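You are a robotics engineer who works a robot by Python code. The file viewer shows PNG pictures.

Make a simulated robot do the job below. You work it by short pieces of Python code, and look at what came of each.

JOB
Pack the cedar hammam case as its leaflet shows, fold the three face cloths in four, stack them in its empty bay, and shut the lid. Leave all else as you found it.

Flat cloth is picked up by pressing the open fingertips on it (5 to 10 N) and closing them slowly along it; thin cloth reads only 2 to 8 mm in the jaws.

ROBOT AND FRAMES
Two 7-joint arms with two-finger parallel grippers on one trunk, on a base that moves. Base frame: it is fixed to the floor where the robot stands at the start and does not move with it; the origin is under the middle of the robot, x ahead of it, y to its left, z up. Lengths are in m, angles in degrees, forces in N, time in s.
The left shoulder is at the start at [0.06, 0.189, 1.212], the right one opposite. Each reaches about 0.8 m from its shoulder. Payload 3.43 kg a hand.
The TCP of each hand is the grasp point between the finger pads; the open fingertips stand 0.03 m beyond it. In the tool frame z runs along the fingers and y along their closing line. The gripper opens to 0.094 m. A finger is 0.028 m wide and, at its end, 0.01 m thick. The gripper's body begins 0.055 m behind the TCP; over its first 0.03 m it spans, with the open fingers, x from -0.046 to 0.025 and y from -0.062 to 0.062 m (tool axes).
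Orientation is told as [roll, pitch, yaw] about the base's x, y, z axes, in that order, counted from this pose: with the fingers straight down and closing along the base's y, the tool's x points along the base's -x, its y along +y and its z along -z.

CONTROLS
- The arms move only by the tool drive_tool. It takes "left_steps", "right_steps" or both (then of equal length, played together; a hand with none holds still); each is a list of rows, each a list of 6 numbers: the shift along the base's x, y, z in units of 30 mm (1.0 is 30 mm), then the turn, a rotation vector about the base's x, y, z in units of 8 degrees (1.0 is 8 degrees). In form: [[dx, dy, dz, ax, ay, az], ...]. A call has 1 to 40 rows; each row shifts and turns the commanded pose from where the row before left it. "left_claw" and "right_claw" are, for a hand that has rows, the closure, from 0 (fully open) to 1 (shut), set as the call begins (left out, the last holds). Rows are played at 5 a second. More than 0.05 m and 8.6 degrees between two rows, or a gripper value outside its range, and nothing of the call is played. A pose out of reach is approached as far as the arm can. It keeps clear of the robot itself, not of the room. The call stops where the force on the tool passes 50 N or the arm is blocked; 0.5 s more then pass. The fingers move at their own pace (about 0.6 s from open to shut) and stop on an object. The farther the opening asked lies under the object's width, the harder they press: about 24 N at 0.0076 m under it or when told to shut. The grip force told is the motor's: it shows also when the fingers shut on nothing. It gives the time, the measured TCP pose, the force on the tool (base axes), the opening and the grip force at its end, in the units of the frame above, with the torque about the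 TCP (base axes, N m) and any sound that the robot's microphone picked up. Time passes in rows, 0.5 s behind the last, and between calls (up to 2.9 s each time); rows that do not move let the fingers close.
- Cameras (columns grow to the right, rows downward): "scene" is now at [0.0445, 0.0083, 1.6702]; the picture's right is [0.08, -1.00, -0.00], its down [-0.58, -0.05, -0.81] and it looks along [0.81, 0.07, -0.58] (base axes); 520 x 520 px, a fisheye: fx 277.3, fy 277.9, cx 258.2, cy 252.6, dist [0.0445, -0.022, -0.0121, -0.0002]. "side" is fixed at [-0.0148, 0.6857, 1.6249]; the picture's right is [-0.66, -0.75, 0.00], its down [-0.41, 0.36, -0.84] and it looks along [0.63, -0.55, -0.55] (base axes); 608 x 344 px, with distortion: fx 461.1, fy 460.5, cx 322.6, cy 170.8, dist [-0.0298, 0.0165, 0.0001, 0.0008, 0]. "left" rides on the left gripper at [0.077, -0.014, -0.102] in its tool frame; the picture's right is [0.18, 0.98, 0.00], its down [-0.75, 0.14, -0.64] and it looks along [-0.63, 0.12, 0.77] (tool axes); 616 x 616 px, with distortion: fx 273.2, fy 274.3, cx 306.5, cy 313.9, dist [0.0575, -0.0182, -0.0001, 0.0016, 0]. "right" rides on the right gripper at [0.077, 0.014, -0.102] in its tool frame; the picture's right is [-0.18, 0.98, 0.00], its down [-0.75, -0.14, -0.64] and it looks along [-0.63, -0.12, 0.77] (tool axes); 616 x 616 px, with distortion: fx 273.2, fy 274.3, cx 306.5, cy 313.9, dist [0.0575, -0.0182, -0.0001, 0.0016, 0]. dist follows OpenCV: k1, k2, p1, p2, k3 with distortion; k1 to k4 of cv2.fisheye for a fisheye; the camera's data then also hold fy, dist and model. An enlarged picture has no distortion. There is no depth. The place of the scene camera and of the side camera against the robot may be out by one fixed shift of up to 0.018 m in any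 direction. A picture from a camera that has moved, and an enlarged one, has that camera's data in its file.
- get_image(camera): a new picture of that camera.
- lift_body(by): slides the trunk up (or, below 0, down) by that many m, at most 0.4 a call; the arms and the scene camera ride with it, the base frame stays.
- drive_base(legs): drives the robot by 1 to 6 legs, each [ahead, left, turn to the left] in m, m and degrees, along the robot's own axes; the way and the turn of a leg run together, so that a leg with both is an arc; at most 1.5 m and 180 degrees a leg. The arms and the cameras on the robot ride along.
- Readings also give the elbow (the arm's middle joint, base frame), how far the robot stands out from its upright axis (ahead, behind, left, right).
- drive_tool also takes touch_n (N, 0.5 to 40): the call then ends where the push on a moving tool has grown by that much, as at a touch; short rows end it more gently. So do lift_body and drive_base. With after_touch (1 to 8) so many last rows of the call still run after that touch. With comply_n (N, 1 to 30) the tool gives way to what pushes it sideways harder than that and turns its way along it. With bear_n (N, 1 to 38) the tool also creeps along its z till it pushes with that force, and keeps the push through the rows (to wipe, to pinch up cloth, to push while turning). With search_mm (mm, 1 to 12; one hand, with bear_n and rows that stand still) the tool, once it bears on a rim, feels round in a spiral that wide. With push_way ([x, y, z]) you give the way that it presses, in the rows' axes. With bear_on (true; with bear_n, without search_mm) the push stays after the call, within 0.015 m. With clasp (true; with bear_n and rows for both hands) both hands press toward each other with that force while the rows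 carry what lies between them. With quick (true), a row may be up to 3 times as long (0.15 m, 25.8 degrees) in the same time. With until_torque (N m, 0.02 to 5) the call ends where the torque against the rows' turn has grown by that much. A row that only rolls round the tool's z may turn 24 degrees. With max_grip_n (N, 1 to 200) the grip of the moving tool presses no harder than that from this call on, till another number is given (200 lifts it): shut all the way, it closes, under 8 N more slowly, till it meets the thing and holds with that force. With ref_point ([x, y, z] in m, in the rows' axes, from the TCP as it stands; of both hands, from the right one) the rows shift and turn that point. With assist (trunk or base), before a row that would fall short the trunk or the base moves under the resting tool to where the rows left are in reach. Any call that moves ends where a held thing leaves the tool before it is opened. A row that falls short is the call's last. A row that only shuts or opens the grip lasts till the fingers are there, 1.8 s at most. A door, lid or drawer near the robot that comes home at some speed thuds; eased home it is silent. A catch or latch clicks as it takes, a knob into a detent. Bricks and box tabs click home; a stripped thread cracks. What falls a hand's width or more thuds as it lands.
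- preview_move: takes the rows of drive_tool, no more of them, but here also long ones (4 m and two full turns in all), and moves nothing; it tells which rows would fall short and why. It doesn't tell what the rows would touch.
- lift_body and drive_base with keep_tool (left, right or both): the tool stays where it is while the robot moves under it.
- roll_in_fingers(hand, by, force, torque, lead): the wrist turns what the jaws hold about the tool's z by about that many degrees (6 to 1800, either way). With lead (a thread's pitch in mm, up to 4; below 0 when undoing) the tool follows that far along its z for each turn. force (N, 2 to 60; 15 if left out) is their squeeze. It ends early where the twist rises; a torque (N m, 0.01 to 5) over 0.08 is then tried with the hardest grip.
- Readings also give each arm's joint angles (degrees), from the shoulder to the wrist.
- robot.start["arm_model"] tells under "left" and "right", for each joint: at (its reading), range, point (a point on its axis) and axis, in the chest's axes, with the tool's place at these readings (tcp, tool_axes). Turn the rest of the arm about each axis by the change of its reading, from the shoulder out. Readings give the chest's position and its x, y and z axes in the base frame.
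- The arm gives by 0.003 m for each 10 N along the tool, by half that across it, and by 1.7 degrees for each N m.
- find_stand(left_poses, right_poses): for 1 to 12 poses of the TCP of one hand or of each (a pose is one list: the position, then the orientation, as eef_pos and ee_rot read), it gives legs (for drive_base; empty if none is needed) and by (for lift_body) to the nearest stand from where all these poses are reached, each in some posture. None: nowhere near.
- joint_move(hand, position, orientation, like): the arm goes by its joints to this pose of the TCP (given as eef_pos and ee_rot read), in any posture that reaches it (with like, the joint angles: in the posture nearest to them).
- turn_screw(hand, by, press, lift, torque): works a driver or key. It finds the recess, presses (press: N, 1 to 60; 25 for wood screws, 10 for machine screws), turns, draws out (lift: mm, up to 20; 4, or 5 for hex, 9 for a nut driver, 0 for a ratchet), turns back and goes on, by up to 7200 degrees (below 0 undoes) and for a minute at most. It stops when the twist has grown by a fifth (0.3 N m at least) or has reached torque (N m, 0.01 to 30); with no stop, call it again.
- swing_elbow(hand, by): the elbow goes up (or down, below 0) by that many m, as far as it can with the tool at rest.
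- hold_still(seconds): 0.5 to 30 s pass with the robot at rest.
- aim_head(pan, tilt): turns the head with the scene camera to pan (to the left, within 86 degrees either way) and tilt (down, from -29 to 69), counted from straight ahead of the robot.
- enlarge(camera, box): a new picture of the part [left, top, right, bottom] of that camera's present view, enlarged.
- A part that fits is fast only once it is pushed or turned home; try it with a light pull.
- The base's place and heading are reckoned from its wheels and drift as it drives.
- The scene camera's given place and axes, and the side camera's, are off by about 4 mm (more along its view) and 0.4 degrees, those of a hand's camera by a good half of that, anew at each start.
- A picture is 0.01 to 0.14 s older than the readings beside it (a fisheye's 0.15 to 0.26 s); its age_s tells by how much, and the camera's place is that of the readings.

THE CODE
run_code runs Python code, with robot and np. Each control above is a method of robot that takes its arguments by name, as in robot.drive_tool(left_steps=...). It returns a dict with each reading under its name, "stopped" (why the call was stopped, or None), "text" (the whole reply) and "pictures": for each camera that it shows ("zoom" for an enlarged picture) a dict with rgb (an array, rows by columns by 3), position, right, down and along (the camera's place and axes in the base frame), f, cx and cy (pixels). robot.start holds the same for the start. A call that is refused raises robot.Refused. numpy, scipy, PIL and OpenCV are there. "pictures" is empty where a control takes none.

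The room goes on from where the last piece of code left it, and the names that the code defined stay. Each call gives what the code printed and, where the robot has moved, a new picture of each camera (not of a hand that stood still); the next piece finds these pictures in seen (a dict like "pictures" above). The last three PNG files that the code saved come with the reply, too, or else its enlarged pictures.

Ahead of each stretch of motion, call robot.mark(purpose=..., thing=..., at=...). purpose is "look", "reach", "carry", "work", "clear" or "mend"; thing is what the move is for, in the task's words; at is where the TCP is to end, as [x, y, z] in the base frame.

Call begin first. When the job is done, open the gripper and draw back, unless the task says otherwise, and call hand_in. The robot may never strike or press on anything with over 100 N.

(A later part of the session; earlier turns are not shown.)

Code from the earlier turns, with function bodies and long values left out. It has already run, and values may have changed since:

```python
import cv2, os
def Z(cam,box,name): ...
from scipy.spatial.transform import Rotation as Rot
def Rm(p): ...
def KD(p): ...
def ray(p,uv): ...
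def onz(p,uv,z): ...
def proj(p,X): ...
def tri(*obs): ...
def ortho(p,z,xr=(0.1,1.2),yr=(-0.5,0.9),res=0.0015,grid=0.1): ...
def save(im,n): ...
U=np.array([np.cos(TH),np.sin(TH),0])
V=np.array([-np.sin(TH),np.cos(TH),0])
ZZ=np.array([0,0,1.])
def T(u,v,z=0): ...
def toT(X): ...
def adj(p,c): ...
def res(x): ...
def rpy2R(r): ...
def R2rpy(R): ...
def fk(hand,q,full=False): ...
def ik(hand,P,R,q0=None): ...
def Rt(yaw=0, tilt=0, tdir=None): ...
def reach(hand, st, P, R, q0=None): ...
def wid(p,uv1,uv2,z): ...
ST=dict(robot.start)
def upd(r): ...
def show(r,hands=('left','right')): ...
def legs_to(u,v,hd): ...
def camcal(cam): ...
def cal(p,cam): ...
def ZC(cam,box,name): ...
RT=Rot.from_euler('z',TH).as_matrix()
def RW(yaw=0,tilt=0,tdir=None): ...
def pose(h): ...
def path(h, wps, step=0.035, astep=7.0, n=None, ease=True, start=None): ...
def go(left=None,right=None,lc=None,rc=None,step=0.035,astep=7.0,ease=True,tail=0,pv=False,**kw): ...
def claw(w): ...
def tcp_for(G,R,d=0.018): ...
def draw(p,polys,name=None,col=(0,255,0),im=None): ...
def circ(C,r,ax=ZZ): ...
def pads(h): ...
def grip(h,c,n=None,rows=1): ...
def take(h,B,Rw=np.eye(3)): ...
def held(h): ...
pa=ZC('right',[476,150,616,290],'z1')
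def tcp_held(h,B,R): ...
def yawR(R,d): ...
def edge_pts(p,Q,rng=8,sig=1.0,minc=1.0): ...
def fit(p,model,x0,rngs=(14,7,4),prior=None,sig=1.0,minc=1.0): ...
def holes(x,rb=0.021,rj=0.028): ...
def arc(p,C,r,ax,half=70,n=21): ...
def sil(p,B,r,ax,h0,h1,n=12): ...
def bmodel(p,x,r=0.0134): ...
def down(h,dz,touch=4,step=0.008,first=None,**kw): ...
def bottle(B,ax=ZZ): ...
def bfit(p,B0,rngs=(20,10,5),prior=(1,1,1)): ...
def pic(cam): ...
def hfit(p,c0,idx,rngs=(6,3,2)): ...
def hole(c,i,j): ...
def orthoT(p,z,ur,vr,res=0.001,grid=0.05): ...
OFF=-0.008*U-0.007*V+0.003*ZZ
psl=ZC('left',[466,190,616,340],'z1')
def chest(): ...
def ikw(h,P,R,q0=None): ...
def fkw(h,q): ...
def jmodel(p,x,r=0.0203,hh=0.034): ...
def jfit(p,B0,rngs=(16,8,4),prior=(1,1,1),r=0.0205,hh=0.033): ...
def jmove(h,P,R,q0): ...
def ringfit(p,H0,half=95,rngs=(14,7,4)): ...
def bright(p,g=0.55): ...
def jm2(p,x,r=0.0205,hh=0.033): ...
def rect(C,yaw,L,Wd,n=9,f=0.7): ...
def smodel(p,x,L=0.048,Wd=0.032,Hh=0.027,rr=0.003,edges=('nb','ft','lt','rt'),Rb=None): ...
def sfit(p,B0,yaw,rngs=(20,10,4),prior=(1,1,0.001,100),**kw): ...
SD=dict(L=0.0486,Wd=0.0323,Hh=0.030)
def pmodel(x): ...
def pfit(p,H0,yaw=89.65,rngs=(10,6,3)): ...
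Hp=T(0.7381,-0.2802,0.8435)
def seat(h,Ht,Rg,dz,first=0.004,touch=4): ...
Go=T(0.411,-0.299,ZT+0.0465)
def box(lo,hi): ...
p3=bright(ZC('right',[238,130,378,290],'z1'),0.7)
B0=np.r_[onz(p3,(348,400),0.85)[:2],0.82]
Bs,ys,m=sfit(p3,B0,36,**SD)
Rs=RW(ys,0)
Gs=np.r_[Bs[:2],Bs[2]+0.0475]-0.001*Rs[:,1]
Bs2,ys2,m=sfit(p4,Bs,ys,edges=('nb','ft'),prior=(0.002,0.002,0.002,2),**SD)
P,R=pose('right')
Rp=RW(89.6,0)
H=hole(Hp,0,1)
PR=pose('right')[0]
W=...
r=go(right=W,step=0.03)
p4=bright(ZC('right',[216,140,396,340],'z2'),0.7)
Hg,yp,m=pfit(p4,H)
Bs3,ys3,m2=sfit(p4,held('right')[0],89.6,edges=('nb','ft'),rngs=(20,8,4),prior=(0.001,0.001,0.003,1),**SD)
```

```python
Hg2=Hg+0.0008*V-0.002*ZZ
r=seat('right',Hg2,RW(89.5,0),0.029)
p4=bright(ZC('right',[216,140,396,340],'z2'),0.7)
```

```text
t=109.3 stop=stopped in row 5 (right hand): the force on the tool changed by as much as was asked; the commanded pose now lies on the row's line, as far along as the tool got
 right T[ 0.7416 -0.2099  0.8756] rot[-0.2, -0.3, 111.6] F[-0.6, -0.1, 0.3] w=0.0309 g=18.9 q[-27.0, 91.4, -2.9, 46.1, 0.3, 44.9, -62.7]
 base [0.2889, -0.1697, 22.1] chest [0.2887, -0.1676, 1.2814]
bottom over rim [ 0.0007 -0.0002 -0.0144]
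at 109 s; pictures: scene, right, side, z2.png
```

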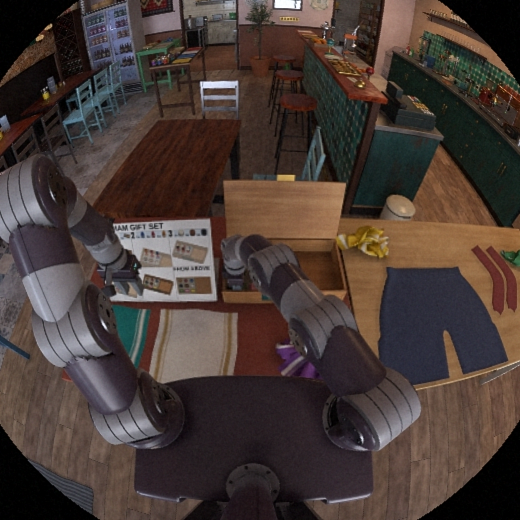

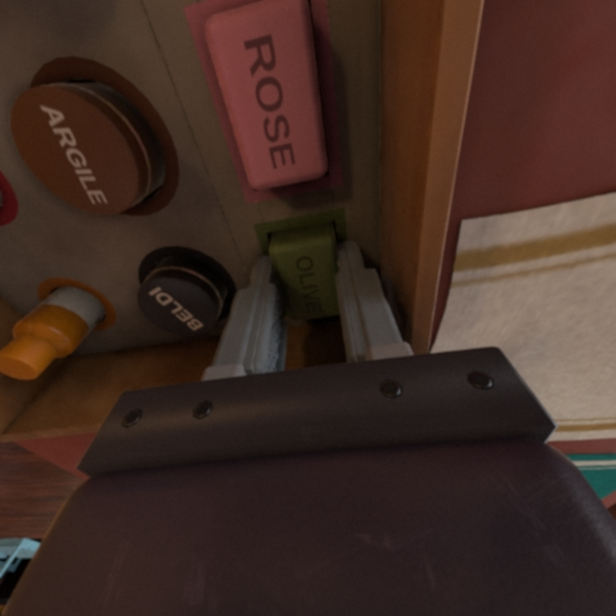

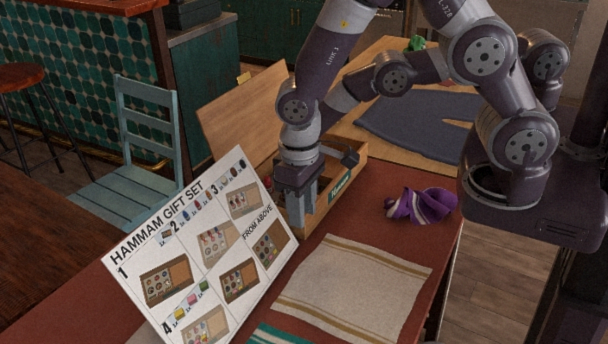

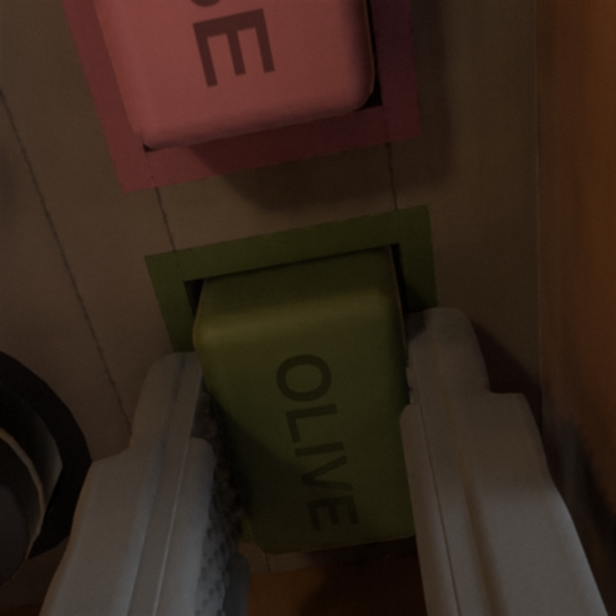

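```python
robot.mark(purpose='clear',thing='green soap (olive)',at=list(pose('right')[0]+[0,0,0.09]))
r=grip('right',claw(0.038))
pa2=bright(pa,0.7); psl2=bright(psl,0.6)
By,yy,m=sfit(pa2,T(0.932,-0.028,0.82),84,edges=('lb','ft','rt'),rngs=(25,12,5),prior=(1,1,0.0005,100),**SD)
def sbox(B,yaw):
    o=rect(B,yaw,0.0486,0.0323,2,1)+rect(np.array(B)+[0,0,0.03],yaw,0.0486,0.0323,2,1); return o
save(draw(pa2,m,im=draw(pa2,sbox(By,yy),col=(255,0,255))),'z1')
By2,yy2,m=sfit(psl2,By+T(0.004,0.006,0.002),yy,edges=('lb','ft','rt','nb'),rngs=(30,12,5),prior=(1,1,0.0005,100),**SD)
save(draw(psl2,m,im=draw(psl2,sbox(By2,yy2),col=(255,0,255))),'z2')
pl=pic('left'); ps=pic('scene')
OBST=[]
LF=[T(0.695,-0.128,0.822),T(0.846,-0.128,1.09),T(0.846,0.29,1.09),T(0.695,0.29,0.822),T(0.695,-0.128,0.822)]
LD=[T(0.929,-0.16,0.902),T(0.993,-0.16,1.127),T(0.993,-0.592,1.127),T(0.929,-0.592,0.902)]
pz=ZC('scene',[100,160,260,320],'z3'); save(draw(pz,[np.array(LF)-OFF,np.array(LD)-OFF]),'z3')
```

```text
t=109.8 stop=None
 right T[ 0.7418 -0.2097  0.8754] rot[-0.2, -0.3, 111.6] F[-0.4, 0.1, -0.2] w=0.0381 g=0.0 q[-27.0, 91.5, -2.9, 45.9, 0.2, 45.1, -62.6]
 base [0.2889, -0.1697, 22.1] chest [0.2888, -0.1675, 1.2814]
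  ! left_mean force: [-0.1, 0.01, -0.18]
  ! right_mean force: [-0.48, -0.15, 0.16]
soap [ 0.9194 -0.0429  0.826 ] 94.52766682764712 0.1327515080356732 36
soap [ 0.9331 -0.025   0.8233] 94.27851654870534 0.39558064990248404 41
at 110 s; pictures: scene, right, side, z1.png, z2.png, z3.png
```

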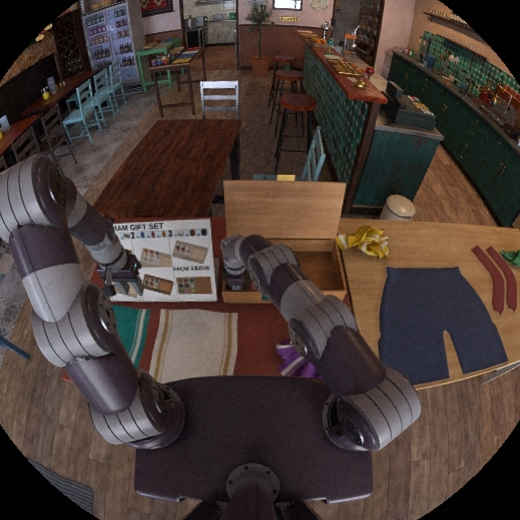

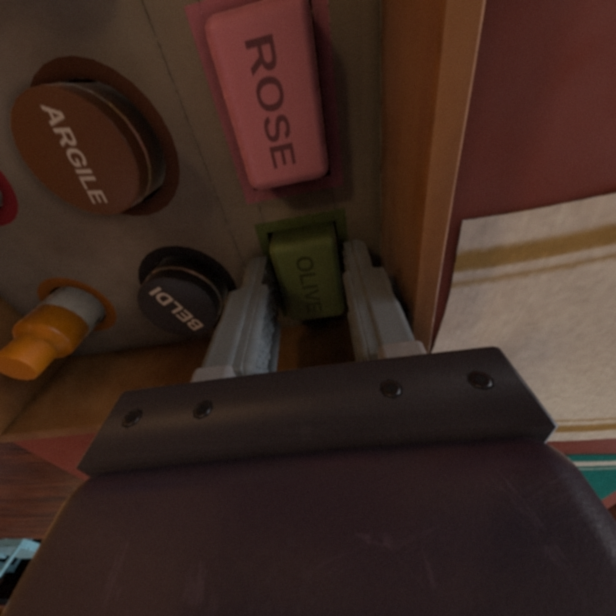

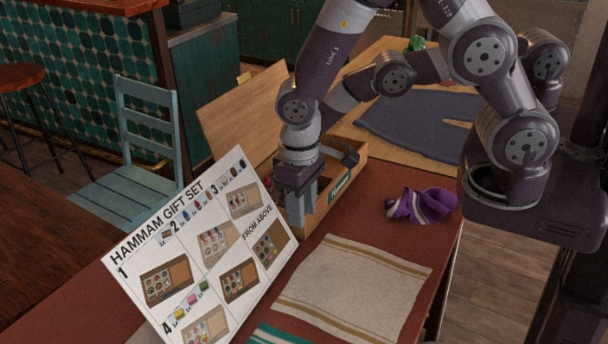

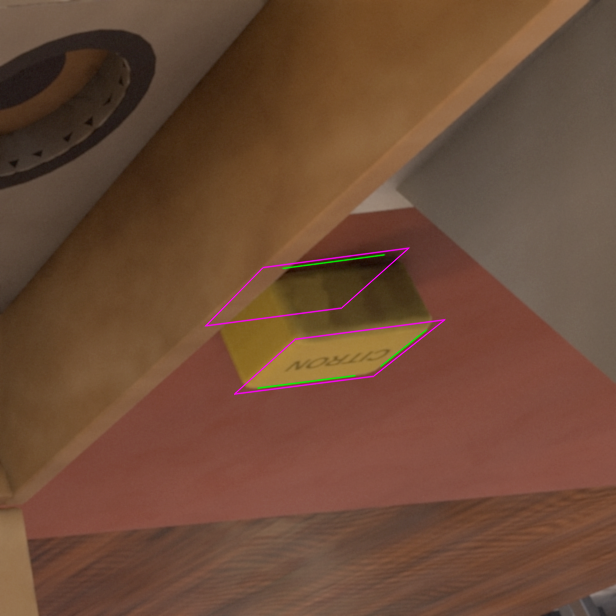

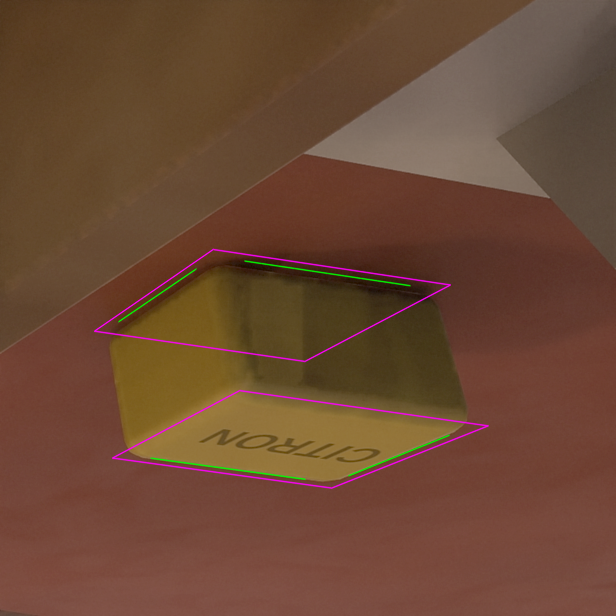

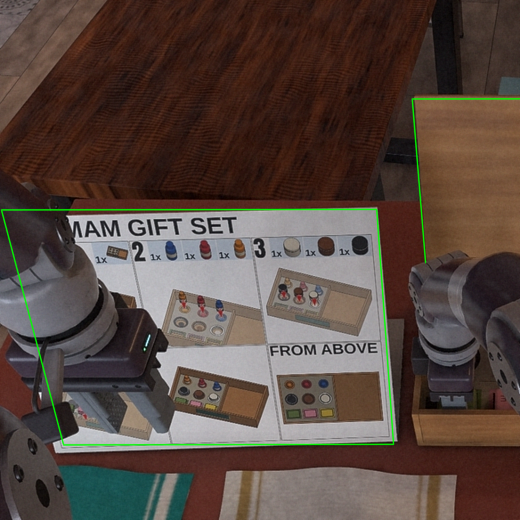

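```python
pz=bright(ZC('side',[230,10,400,240],'z1'),0.7)
P,R,pts=fkw('left',ST['left_joint angles'])
Wc=pts[5]; fa=(pts[5]-pts[4]); fa/=np.linalg.norm(fa)
def sph(p,C,r):
    d=C-np.array(p['position']); d/=np.linalg.norm(d); return circ(C,r,d)
def tbox(P,R,lo,hi):
    import itertools
    c=np.array(list(itertools.product(*zip(lo,hi)))); return [P+np.array([c[i],c[j]])@R.T for i in range(8) for j in range(i) if (c[i]!=c[j]).sum()==1]
L=[sph(pz,Wc,0.045),sph(pz,Wc-0.06*fa,0.04),sph(pz,Wc-0.12*fa,0.045),sph(pz,Wc-0.18*fa,0.05),sph(pz,P-0.15*R[:,2],0.047)]
L+=tbox(P,R,(-0.046,-0.062,-0.115),(0.025,0.062,-0.055))+[sph(pz,P+R@[0.077,-0.014,-0.102],0.03)]
save(draw(pz,L),'z1')
```

```text
at 110 s; pictures: z1.png
```

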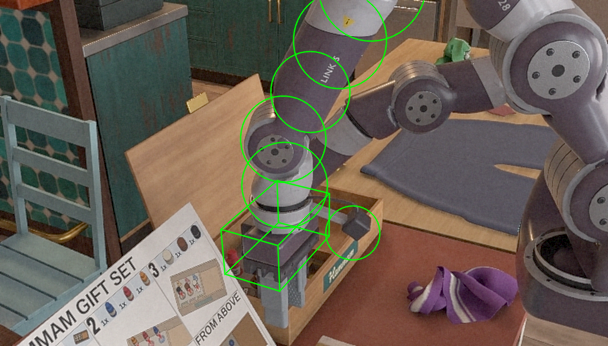

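```python
def mkbox(c,axes,half): return (np.array(c,float),np.array(axes,float),np.array(half,float))
def slab(p0,p1,v0,v1,th):
    p0=np.array([p0[0],0,p0[1]]);p1=np.array([p1[0],0,p1[1]]); e=(p1-p0); L=np.linalg.norm(e); e/=L; n=np.array([e[2],0,-e[0]])
    return mkbox((p0+p1)/2+n*th/2+[0,(v0+v1)/2,0],[e,[0,1,0],n],[L/2,abs(v1-v0)/2,th/2])
OB={'leaf':slab((0.695,0.822),(0.846,1.092),-0.128,0.29,0.006),'lid':slab((0.929,0.902),(0.993,1.129),-0.592,-0.16,0.009),
    'case':mkbox((0.8095,-0.376,0.861),np.eye(3),(0.1195,0.216,0.041)),'table':mkbox((0.74,-0.08,0.72),np.eye(3),(0.4,0.54,0.10))}
def sd(X,b):
    q=np.abs((X-b[0])@b[1].T)-b[2]; return np.linalg.norm(np.maximum(q,0),axis=1)+np.minimum(q.max(1),0)
import itertools
def gpts(h,w=0.05):
    s=1 if h=='right' else -1; S=[]
    for x,y,z in itertools.product(np.linspace(-0.046,0.025,5),np.linspace(-0.058,0.058,7),np.linspace(-0.115,-0.055,4)): S.append([x,y,z,0])
    for x,y,z in itertools.product((-0.014,0.014),(-w/2-0.016,w/2+0.016),np.linspace(-0.055,0.012,5)): S.append([x,y,z,0])
    S+=[[0.080,0.014*s,-0.108,0.026],[0.055,0.01*s,-0.125,0.012],[0,0,-0.13,0.04],[0,0,-0.165,0.04],[0,0,-0.205,0.042]]
    return np.array(S)
def clear(h,P,R,pts,OBs=OB,w=0.05):
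    G=gpts(h,w); X=P+G[:,:3]@R.T; r=G[:,3]
    fa=pts[5]-pts[4]; fa/=np.linalg.norm(fa); ds=np.linspace(0.02,0.25,12)
    X=np.vstack([X,pts[5]-ds[:,None]*fa]); r=np.r_[r,np.interp(ds,[0,0.1,0.25],[0.036,0.038,0.048])]
    o={}
    for k,b in OBs.items():
        d=sd(X,b)-r; i=int(np.argmin(d)); o[k]=(round(float(d[i]),3),i-len(G))
    return o
def solveT(h,st,P,R,q0):
    u,v,hd,cz=st; Rz=Rot.from_euler('z',hd,degrees=True).as_matrix(); c=np.array([u,v,cz])
    q,e=ik(h,Rz.T@(np.array(P)-c),Rz.T@R,q0); p,A,pts=fk(h,q,True); return q,e,c+pts@Rz.T
SY=np.array([0.932,-0.030,0.820])
for st in [(0.35,-0.27,0,1.28),(0.35,-0.2,0,1.28),(0.35,-0.1,0,1.28),(0.33,-0.27,25,1.28),(0.36,-0.2,25,1.28),(0.36,-0.1,25,1.28),(0.36,-0.1,25,1.36),(0.38,0.05,0,1.33),(0.38,0.1,15,1.33)]:
    for ph in (0,10,18):
        Rr=Rt(94,ph); P=SY+[0,0,0.027]-0.022*Rr[:,2]
        q,e,pts=solveT('right',st,P,Rr,[-30,80,0,55,0,40,-60]); print(st,ph,np.round(q),round(e,1),clear('right',P,Rr,pts))
```

```text
(0.35, -0.27, 0, 1.28) 0 [-39. 109. -12.  20.   0.  45. -55.] 77.9 {'leaf': (-0.021, 0), 'lid': (0.029, -5), 'case': (0.064, -5), 'table': (0.037, -21)}
(0.35, -0.27, 0, 1.28) 10 [-37. 110. -12.  20.  11.  43. -62.] 65.6 {'leaf': (-0.03, 0), 'lid': (0.008, -5), 'case': (0.039, -5), 'table': (0.034, -11)}
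(0.35, -0.27, 0, 1.28) 18 [-35. 111. -12.  20.  20.  41. -70.] 57.5 {'leaf': (-0.013, 0), 'lid': (-0.006, -5), 'case': (0.02, -5), 'table': (0.032, -11)}
(0.35, -0.2, 0, 1.28) 0 [-34. 110. -12.  20.   0.  51. -60.] 49.7 {'leaf': (-0.032, 0), 'lid': (0.029, -5), 'case': (0.064, -5), 'table': (0.037, -21)}
(0.35, -0.2, 0, 1.28) 10 [-32. 110. -12.  20.  11.  49. -68.] 38.8 {'leaf': (-0.031, 1), 'lid': (0.008, -5), 'case': (0.039, -5), 'table': (0.034, -11)}
(0.35, -0.2, 0, 1.28) 18 [-29. 111. -12.  20.  20.  48. -76.] 32.2 {'leaf': (-0.023, 1), 'lid': (-0.006, -5), 'case': (0.02, -5), 'table': (0.032, -11)}
(0.35, -0.1, 0, 1.28) 0 [-26. 107. -12.  28.   0.  53. -68.] 17.9 {'leaf': (-0.015, 2), 'lid': (0.029, -5), 'case': (0.064, -5), 'table': (0.037, -21)}
(0.35, -0.1, 0, 1.28) 10 [-23. 108. -12.  26.  12.  53. -78.] 9.6 {'leaf': (-0.013, 3), 'lid': (0.008, -5), 'case': (0.039, -5), 'table': (0.034, -11)}
(0.35, -0.1, 0, 1.28) 18 [-20. 109. -12.  25.  21.  53. -86.] 5.7 {'leaf': (-0.016, 3), 'lid': (-0.006, -5), 'case': (0.02, -5), 'table': (0.032, -11)}
(0.33, -0.27, 25, 1.28) 0 [-14. 109. -12.  22.   0.  53. -55.] 32.2 {'leaf': (-0.02, 2), 'lid': (0.029, -5), 'case': (0.064, -5), 'table': (0.037, -21)}
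(0.33, -0.27, 25, 1.28) 10 [-11. 110. -12.  20.  10.  53. -63.] 19.2 {'leaf': (-0.017, 3), 'lid': (0.008, -5), 'case': (0.039, -5), 'table': (0.034, -11)}
(0.33, -0.27, 25, 1.28) 18 [ -9. 111. -12.  20.  20.  51. -71.] 11.0 {'leaf': (-0.01, 3), 'lid': (-0.006, -5), 'case': (0.02, -5), 'table': (0.032, -11)}
(0.36, -0.2, 25, 1.28) 0 [-11.  95.  -4.  41.   0.  48. -58.] 0.0 {'leaf': (0.013, 3), 'lid': (0.029, -5), 'case': (0.064, -5), 'table': (0.037, -21)}
(0.36, -0.2, 25, 1.28) 10 [ -7.  88.   1.  50.  15.  37. -73.] 0.0 {'leaf': (0.019, 2), 'lid': (0.008, -5), 'case': (0.039, -5), 'table': (0.034, -11)}
(0.36, -0.2, 25, 1.28) 18 [ -4.  84.   7.  51.  31.  33. -90.] 0.0 {'leaf': (0.02, 3), 'lid': (-0.006, -5), 'case': (0.02, -5), 'table': (0.032, -11)}
(0.36, -0.1, 25, 1.28) 0 [ -1.  80.   6.  62.   0.  32. -68.] 0.0 {'leaf': (0.027, 2), 'lid': (0.029, -5), 'case': (0.064, -5), 'table': (0.037, -21)}
(0.36, -0.1, 25, 1.28) 10 [  3.  76.  12.  63.  21.  28. -91.] 0.0 {'leaf': (0.029, 2), 'lid': (0.008, -5), 'case': (0.039, -5), 'table': (0.034, -11)}
(0.36, -0.1, 25, 1.28) 18 [   7.   72.   21.   58.   38.   29. -109.] 0.0 {'leaf': (0.027, 2), 'lid': (-0.006, -5), 'case': (0.02, -5), 'table': (0.032, -11)}
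(0.36, -0.1, 25, 1.36) 0 [ -1.  98.   2.  46.   0.  34. -68.] 0.0 {'leaf': (0.024, 2), 'lid': (0.029, -5), 'case': (0.064, -5), 'table': (0.037, -21)}
(0.36, -0.1, 25, 1.36) 10 [  3.  94.   7.  48.  20.  29. -89.] 0.0 {'leaf': (0.027, 2), 'lid': (0.008, -5), 'case': (0.039, -5), 'table': (0.034, -11)}
(0.36, -0.1, 25, 1.36) 18 [   7.   91.   16.   43.   36.   31. -107.] 0.0 {'leaf': (0.025, 2), 'lid': (-0.006, -5), 'case': (0.02, -5), 'table': (0.032, -11)}
(0.38, 0.05, 0, 1.33) 0 [-12.  95.   1.  47.   0.  37. -82.] 0.0 {'leaf': (0.018, 2), 'lid': (0.029, -5), 'case': (0.064, -5), 'table': (0.037, -21)}
(0.38, 0.05, 0, 1.33) 10 [ -8.  94.   3.  47.  17.  37. -99.] 0.0 {'leaf': (0.019, 2), 'lid': (0.008, -5), 'case': (0.039, -5), 'table': (0.034, -11)}
(0.38, 0.05, 0, 1.33) 18 [  -4.   94.    5.   43.   28.   40. -112.] 0.0 {'leaf': (0.016, 3), 'lid': (-0.006, -5), 'case': (0.02, -5), 'table': (0.032, -11)}
(0.38, 0.1, 15, 1.33) 0 [ 10.  82.  11.  66.  -0.  22. -89.] 0.0 {'leaf': (0.033, 1), 'lid': (0.029, -5), 'case': (0.064, -5), 'table': (0.037, -21)}
(0.38, 0.1, 15, 1.33) 10 [  15.   79.   18.   59.   23.   26. -115.] 0.0 {'leaf': (0.033, 2), 'lid': (0.008, -5), 'case': (0.039, -5), 'table': (0.034, -11)}
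(0.38, 0.1, 15, 1.33) 18 [  19.   80.   21.   53.   34.   33. -128.] 0.0 {'leaf': (0.029, 2), 'lid': (-0.006, -5), 'case': (0.02, -5), 'table': (0.032, -11)}
at 110 s; pictures: none, as the robot has not moved
```

```python
pz=bright(ZC('side',[440,100,608,344],'z1'),0.45)
cu,cv,cz=toT(ST['chest position'])
L=[]
for x in (0,-0.05,-0.1,-0.15):
    L.append(np.array([T(cu+x,cv-0.08,0.817),T(cu+x,cv+0.08,0.817)]))
L.append(np.array([T(cu-0.1,cv+0.06,z) for z in np.linspace(0.3,1.4,10)]))
save(draw(pz,L),'z1')
p=bright(pic('side'),0.5); save(cv2.resize(p['rgb'][60:,400:],None,fx=3,fy=3,interpolation=cv2.INTER_CUBIC),'z2')
for st in [(0.36,-0.265,0,1.28),(0.38,-0.265,0,1.28),(0.40,-0.265,0,1.28),(0.36,-0.24,-12,1.28)]:
    Rr=Rt(94,0); P=SY+[0,0,0.0475]
    q,e,pts=solveT('left',st,P,Rr,[0,80,0,55,0,40,90]); print(st,np.round(q),round(e,1),clear('left',P,Rr,pts))
```

```text
(0.36, -0.265, 0, 1.28) [ 5. 86.  2. 53. -0. 39. 89.] 0.0 {'leaf': (0.015, 2), 'lid': (0.025, -5), 'case': (0.066, -5), 'table': (0.035, -21)}
(0.38, -0.265, 0, 1.28) [ 5. 81.  5. 60. -0. 33. 89.] 0.0 {'leaf': (0.021, 2), 'lid': (0.025, -5), 'case': (0.066, -5), 'table': (0.035, -21)}
(0.4, -0.265, 0, 1.28) [ 6. 77.  8. 66. -0. 28. 88.] 0.0 {'leaf': (0.027, 2), 'lid': (0.025, -5), 'case': (0.066, -5), 'table': (0.035, -21)}
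(0.36, -0.24, -12, 1.28) [17. 78.  8. 66. -0. 29. 90.] 0.0 {'leaf': (0.026, 2), 'lid': (0.025, -5), 'case': (0.066, -5), 'table': (0.035, -21)}
at 110 s; pictures: z1.png, z2.png
```

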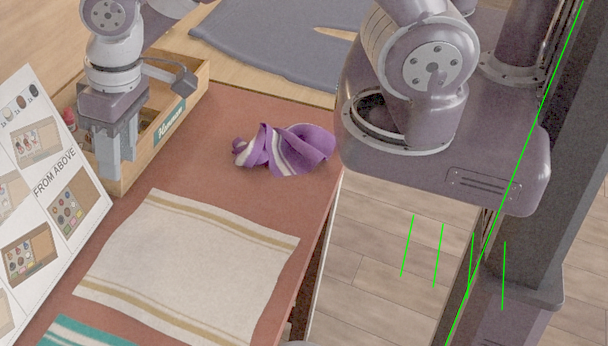

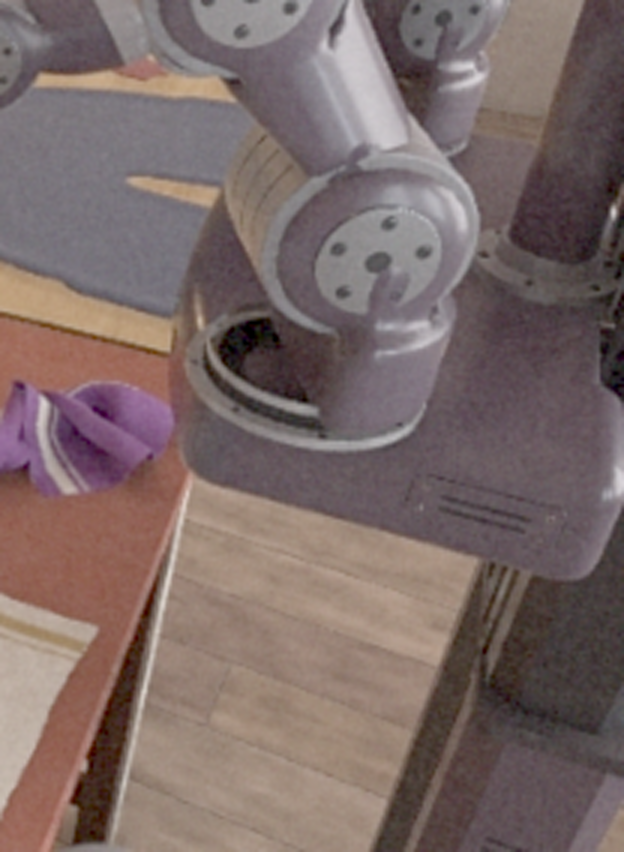

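```python
st=(0.385,-0.245,-8,1.365)
for z in (0.0475,0.1,0.2,0.3,0.345):
    Rr=Rt(94,0); P=SY+[0,0,z]
    q,e,pts=solveT('left',st,P,Rr,[0,80,0,55,0,40,90]); print(z,np.round(q),round(e,1),clear('left',P,Rr,pts))
print(solveT('left',st,np.array([0.737,-0.352,0.876]),Rt(90,0),[0,80,0,55,0,40,90])[:2])
r=upd(robot.lift_body(by=0.085)); show(r)
robot.mark(purpose='reach',thing='yellow soap (citron)',at=list(T(0.932,-0.026,0.868)))
WR=[(T(0.68,-0.33,1.03),RW(65,0)),(T(0.54,-0.60,1.10),RW(8,0))]
WL=[(T(0.61,0.02,1.19),RW(102,0))]
r=go(left=WL,right=WR,pv=True)
```

```text
0.0475 [12. 93.  6. 54. -0. 27. 90.] 0.0 {'leaf': (0.028, 2), 'lid': (0.025, -5), 'case': (0.066, -5), 'table': (0.035, -21)}
0.1 [12. 81.  9. 64. -0. 26. 90.] 0.0 {'leaf': (0.041, -2), 'lid': (0.027, -5), 'case': (0.112, -5), 'table': (0.088, -21)}
0.2 [12. 64.  9. 78. -0. 28. 90.] 0.0 {'leaf': (0.021, -139), 'lid': (0.039, -5), 'case': (0.155, -6), 'table': (0.188, -21)}
0.3 [12. 51.  6. 87. -0. 36. 90.] 0.0 {'leaf': (0.043, -16), 'lid': (0.093, -5), 'case': (0.235, -6), 'table': (0.288, -21)}
0.345 [12. 47.  4. 89. -0. 41. 90.] 0.0 {'leaf': (0.075, -16), 'lid': (0.123, -11), 'case': (0.275, -6), 'table': (0.333, -21)}
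(array([-38.9396,  79.5088,  17.3219,  73.0701,   0.1783,  10.1393, 136.7667]), np.float64(0.0009650148493280307))
t=111.5 stop=None
 left T[0.5806 0.0605 1.2035] rot[-0.1, 0.0, 21.9] F[-0.5, -0.1, -0.1] w=0.0326 g=0.2 q[23.3, 32.2, -7.2, 126.1, 0.1, 28.8, -23.7]
 right T[ 0.7415 -0.2091  0.9603] rot[-0.1, -0.3, 111.6] F[-0.4, 0.2, -0.3] w=0.0381 g=0.1 q[-27.0, 90.6, -0.9, 44.6, 0.2, 45.3, -62.6]
 base [0.2889, -0.1697, 22.1] chest [0.2888, -0.1669, 1.3661]
16 every row is in reach
at 111 s; pictures: scene, right, left, side
```

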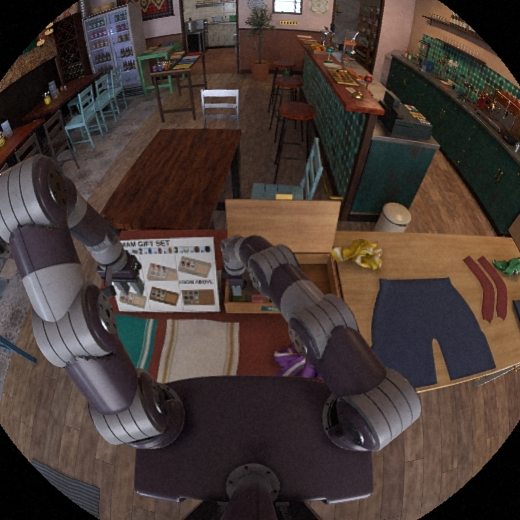

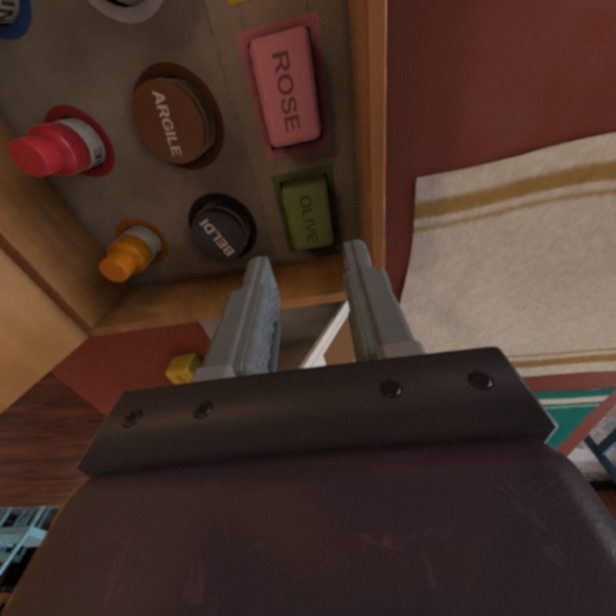

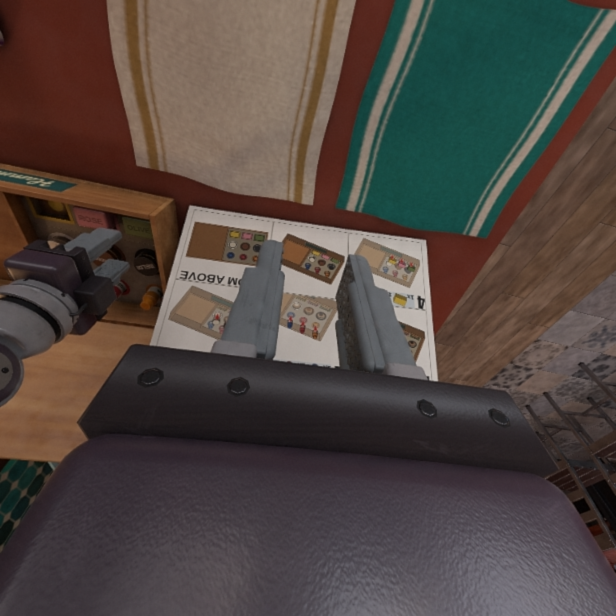

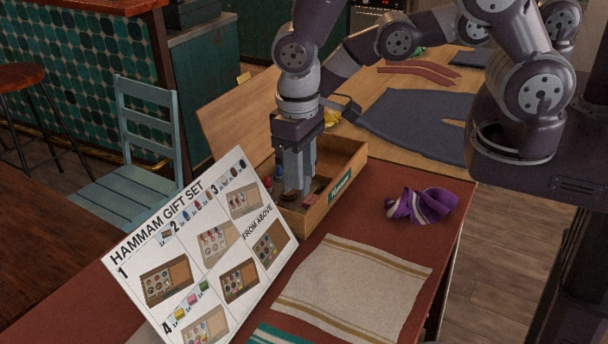

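```python
r=go(left=WL,right=WR,lc=claw(0.052),step=0.04)
x,y,h=ST['robot x, y, heading']; print(toT([x,y,0]))
d=T(0.385,-0.243)[:2]-[x,y]; a=np.radians(h)
L=[[float(d[0]*np.cos(a)+d[1]*np.sin(a)),float(-d[0]*np.sin(a)+d[1]*np.cos(a)),0.0],[0.0,0.0,-8.0]]; print(L)
r=upd(robot.drive_base(legs=L)); show(r)
pl=pic('left')
```

```text
t=115.7 stop=None
 left T[0.6097 0.0191 1.191 ] rot[0.3, -0.1, 124.1] F[0.2, 0.2, 0.3] w=0.0517 g=0.1 q[15.5, 33.9, -3.3, 120.6, -0.3, 28.9, 86.7]
 right T[ 0.5396 -0.6004  1.1007] rot[0.0, 0.0, 30.2] F[-0.4, 0.4, -0.2] w=0.0381 g=0.1 q[27.8, 33.0, 20.0, 117.7, 0.1, 9.3, -35.9]
 base [0.2889, -0.1697, 22.1] chest [0.289, -0.1694, 1.3663]
[ 0.2034 -0.2663  0.    ]
[[0.18159466440040561, 0.02359541981085548, 0.0], [0.0, 0.0, -8.0]]
t=118.5 stop=None
 left T[ 0.8262 -0.021   1.1903] rot[0.3, -0.2, 115.7] F[-0.1, 0.0, -0.2] w=0.0517 g=0.1 q[15.5, 34.0, -3.4, 120.6, -0.3, 29.0, 86.7]
 right T[ 0.6664 -0.6234  1.1004] rot[0.0, 0.1, 21.8] F[-0.8, 0.0, 0.6] w=0.0381 g=0.2 q[27.7, 33.0, 20.0, 117.6, 0.2, 9.3, -36.0]
 base [0.4434, -0.0809, 13.8] chest [0.4464, -0.0806, 1.3662]
at 118 s; pictures: scene, right, left, side
```

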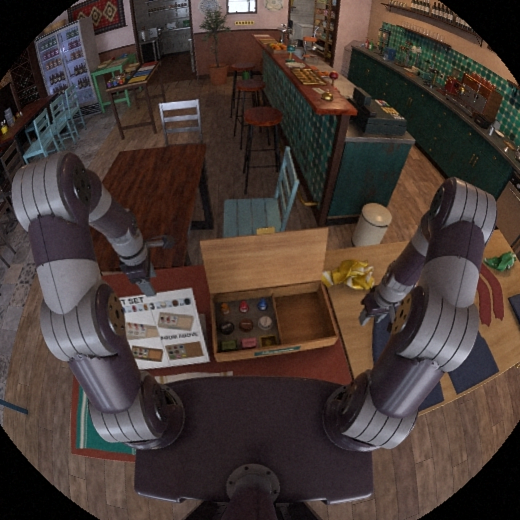

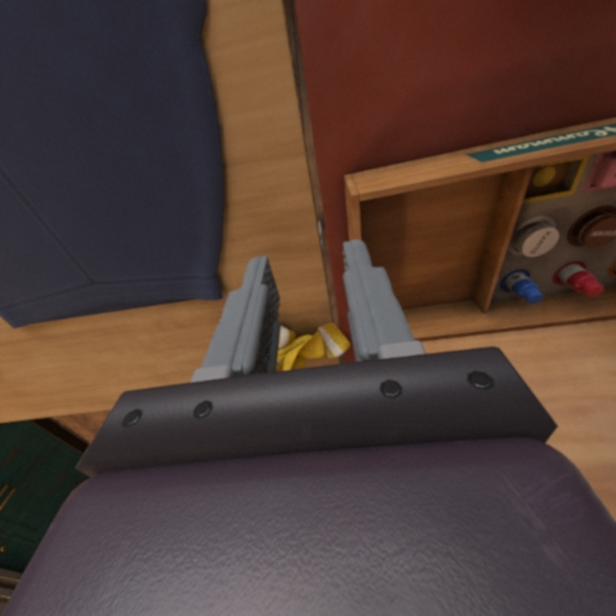

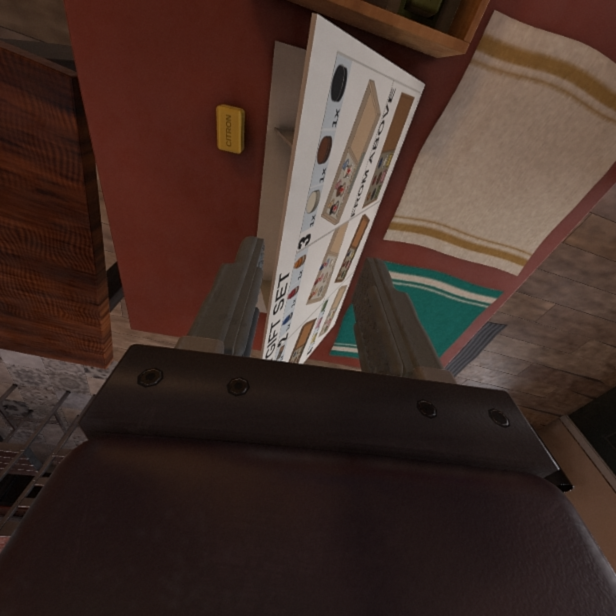

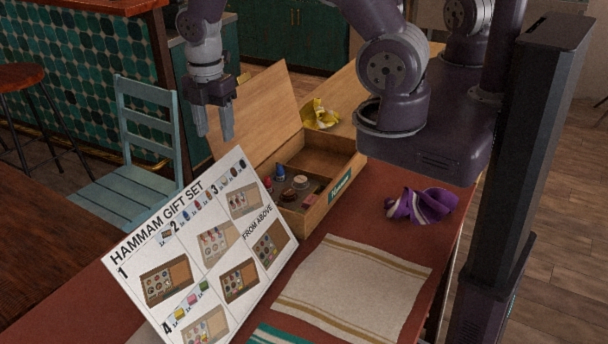

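```python
p2=bright(ZC('left',[190,80,280,170],'z1'),0.7)
B0=np.r_[onz(pl,(230,130),0.852)[:2],0.822]; print(toT(B0))
Bs,ys,m=sfit(p2,B0,94,edges=('nt','ft','rt','lb'),rngs=(20,10,4),prior=(1,1,0.0003,100),**SD); save(draw(p2,m),'z1')
print('leaf top',toT(onz(pl,[(313,12),(264,356)],1.092)),'leaf BR',toT(onz(pl,(424,84),0.824)),'case FL',toT(onz(pl,(467,54),0.903)))
Rs=RW(ys,0); Gs=np.r_[Bs[:2],0.822+0.0475]
W=[(Gs+[0,0,0.295]+0.005*U,Rs),(Gs+[0,0,0.2]+0.012*U,Rs),(Gs+[0,0,0.05]+0.003*U,Rs)]
r=go(left=W+[(Gs,Rs)],pv=True)
```

```text
[ 0.9337 -0.0212  0.822 ]
soap [ 0.9352 -0.0217  0.822 ] 94.17956701079271 0.2368433584541142 31
leaf top [[ 0.8507 -0.12    1.092 ]
 [ 0.8364  0.1337  1.092 ]] leaf BR [ 0.701  -0.1259  0.824 ] case FL [ 0.696  -0.1515  0.903 ]
13 every row is in reach
at 118 s; pictures: scene, side, z1.png
```

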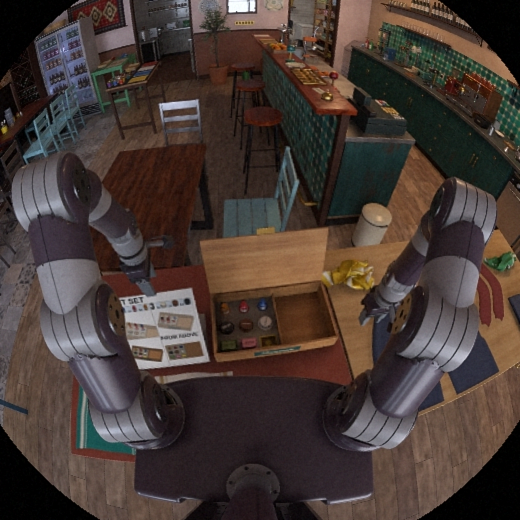

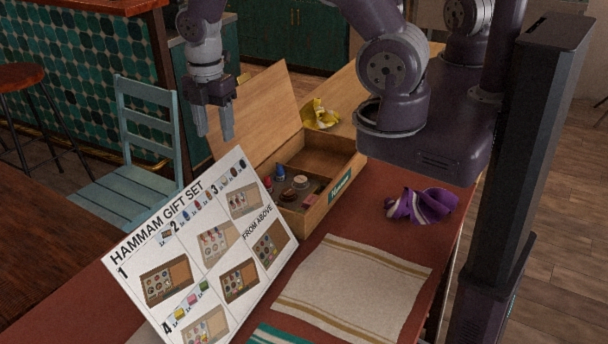

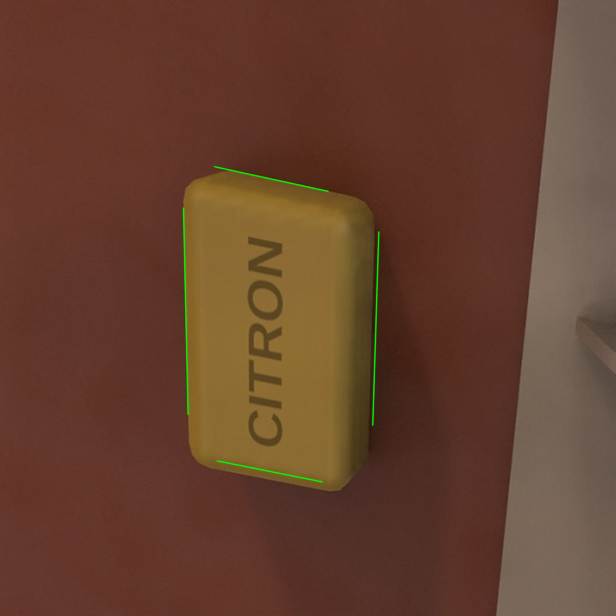

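```python
r=go(left=W,step=0.028)
P,R,pts=fkw('left',ST['left_joint angles']); print(clear('left',toT(P)-[0.003,0.008,0],RT.T@R,toT(pts)-[0.003,0.008,0]))
p2=bright(ZC('left',[240,150,380,290],'z1'),0.7)
B0=np.r_[Bs[:2],0.822]
Bs,ys,m=sfit(p2,B0,94,rngs=(25,10,4),prior=(1,1,0.002,100),**SD); save(draw(p2,m),'z1')
```

```text
t=121.8 stop=None
 left T[ 0.937  -0.0212  0.9196] rot[0.1, 0.0, 116.2] F[0.3, -0.2, -0.1] w=0.0517 g=0.0 q[13.8, 86.4, -0.4, 67.6, 0.0, 26.3, 88.7]
 base [0.4435, -0.0809, 13.7] chest [0.4461, -0.0802, 1.3662]
{'leaf': (0.043, -2), 'lid': (0.028, -5), 'case': (0.113, -5), 'table': (0.088, -6)}
soap [ 0.9342 -0.0199  0.8217] 94.44440141973242 0.16713910690323294 37
at 122 s; pictures: scene, left, side, z1.png
```

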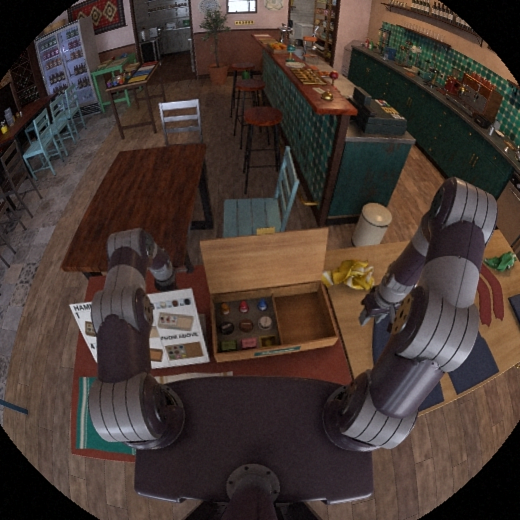

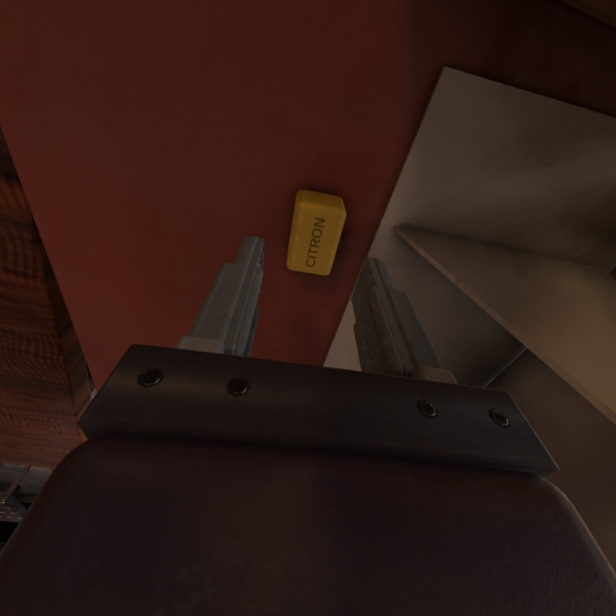

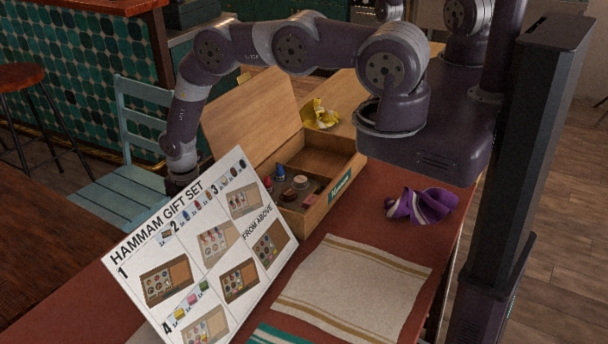

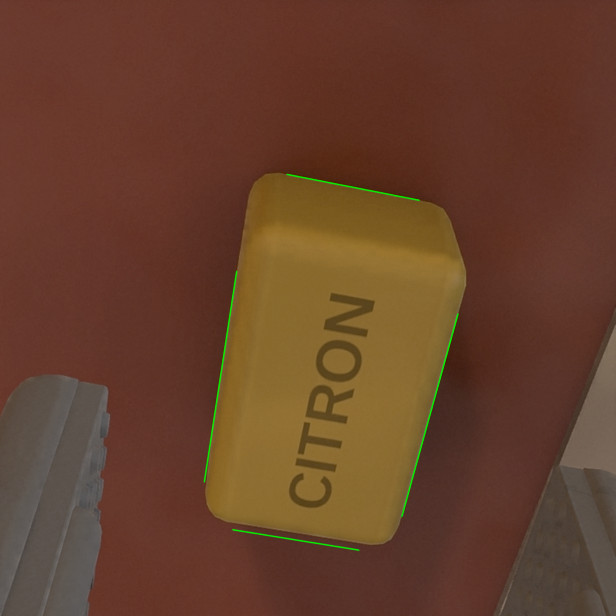

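```python
x,e,n=fit(p2,lambda x:smodel(p2,np.r_[x[:3],x[3]*1000],**SD),np.r_[Bs-0.0007*V-0.002*ZZ,ys/1000],rngs=(10,6,4),sig=1.5,minc=0.3); print(toT(x[:3]),x[3],e,n)
Rs=RW(ys,0); Gs=np.r_[(Bs-0.0005*V)[:2],0.8215+0.0465]
r=go(left=[(Gs+[0,0,0.022],Rs),(Gs,Rs)],step=0.018)
r=grip('left',1.0,22,rows=2)
p4=bright(ZC('left',[230,180,390,340],'z2'),0.6)
Bs2,ys2,m=sfit(p4,Bs,ys,edges=('nb','ft'),rngs=(20,10,4),prior=(0.002,0.002,0.004,2),**SD); save(draw(p4,smodel(p4,np.r_[Bs2,ys2],**SD)),'z2')
P,R=pose('left'); print(R.T@(Bs2-P), ST['left_ee_rot'][2]-22.2)
```

```text
[ 0.9342 -0.0199  0.8216] 0.09447615324500189 0.06702557245475285 33
t=122.9 stop=None
 left T[ 0.9348 -0.0201  0.8688] rot[-0.1, 0.0, 116.7] F[0.0, 0.5, 0.1] w=0.0517 g=0.1 q[14.0, 96.5, -1.3, 57.5, 0.1, 27.1, 88.9]
 base [0.4435, -0.0809, 13.7] chest [0.4462, -0.0801, 1.3663]
t=123.7 stop=None
 left T[ 0.935  -0.0203  0.8682] rot[0.0, 0.0, 116.7] F[0.3, 0.1, 0.3] w=0.0309 g=23.8 q[13.9, 96.7, -1.4, 57.3, 0.1, 27.2, 88.9]
 base [0.4435, -0.0809, 13.7] chest [0.4462, -0.0801, 1.3662]
  ! left_mean force: [0.34, 0.13, 0.36]
  ! right_mean force: [-0.55, 0.22, -0.44]
soap [ 0.9342 -0.0189  0.8189] 95.0419531224427 0.02073349172417247 26
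[-0.0015  0.0008  0.0493] 94.5
at 124 s; pictures: scene, left, side, z2.png
```

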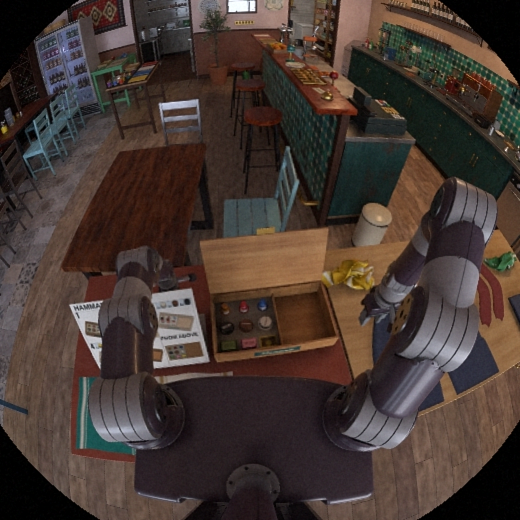

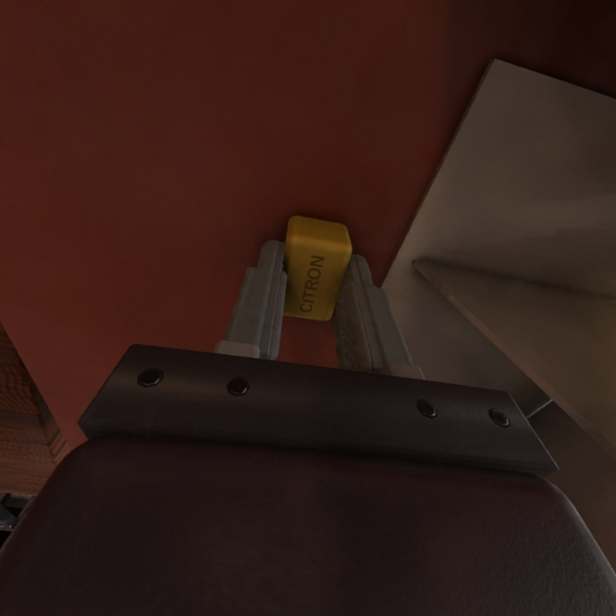

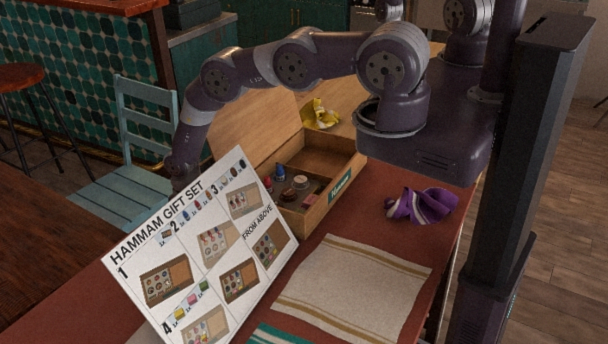

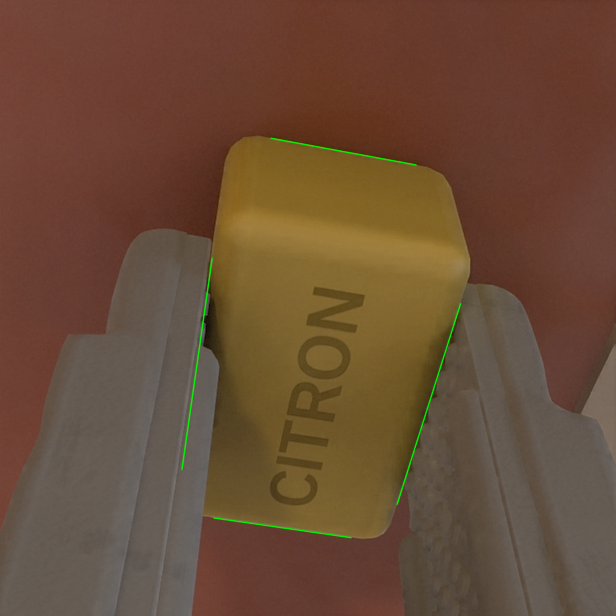

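```python
take('left',Bs2)
Rp=RW(89.8,0); H=hole(Hp,0,-1)+0.005*U+0.008*V; print(toT(H))
robot.mark(purpose='carry',thing='yellow soap (citron)',at=list(tcp_held('left',H-[0,0,0.014],Rp)))
PL=pose('left')[0]
W=[(PL+[0,0,0.19]+0.012*U,None),(T(0.935,-0.03,1.165),None),(T(0.84,-0.20,1.16),RW(92,0)),(T(0.755,-0.33,1.02),Rp),(tcp_held('left',H+[0,0,0.075]+0.004*U,Rp),Rp),(tcp_held('left',H+[0,0,0.022]+0.004*U,Rp),Rp)]
r=go(left=W+[(tcp_held('left',H-[0,0,0.016],Rp),Rp)],pv=True)
assert 'every row' in r['text']
r=go(left=W,step=0.033)
pl=bright(pic('left'),0.6)
p4=bright(ZC('left',[220,130,400,340],'z2'),0.6)
save(draw(p4,pmodel(np.r_[H,0.0898])+smodel(p4,np.r_[held('left')[0],90.3],**SD)),'z2')
```

```text
[ 0.7427 -0.3442  0.8435]
26 every row is in reach
t=130.1 stop=None
 left T[ 0.7472 -0.3458  0.9153] rot[0.0, 0.0, 111.9] F[0.3, 0.3, -0.7] w=0.0309 g=24.3 q[-36.7, 79.2, 4.2, 87.5, -0.2, 9.0, 135.0]
 base [0.4435, -0.0809, 13.7] chest [0.4462, -0.0823, 1.3691]
at 130 s; pictures: scene, left, side, z2.png
```

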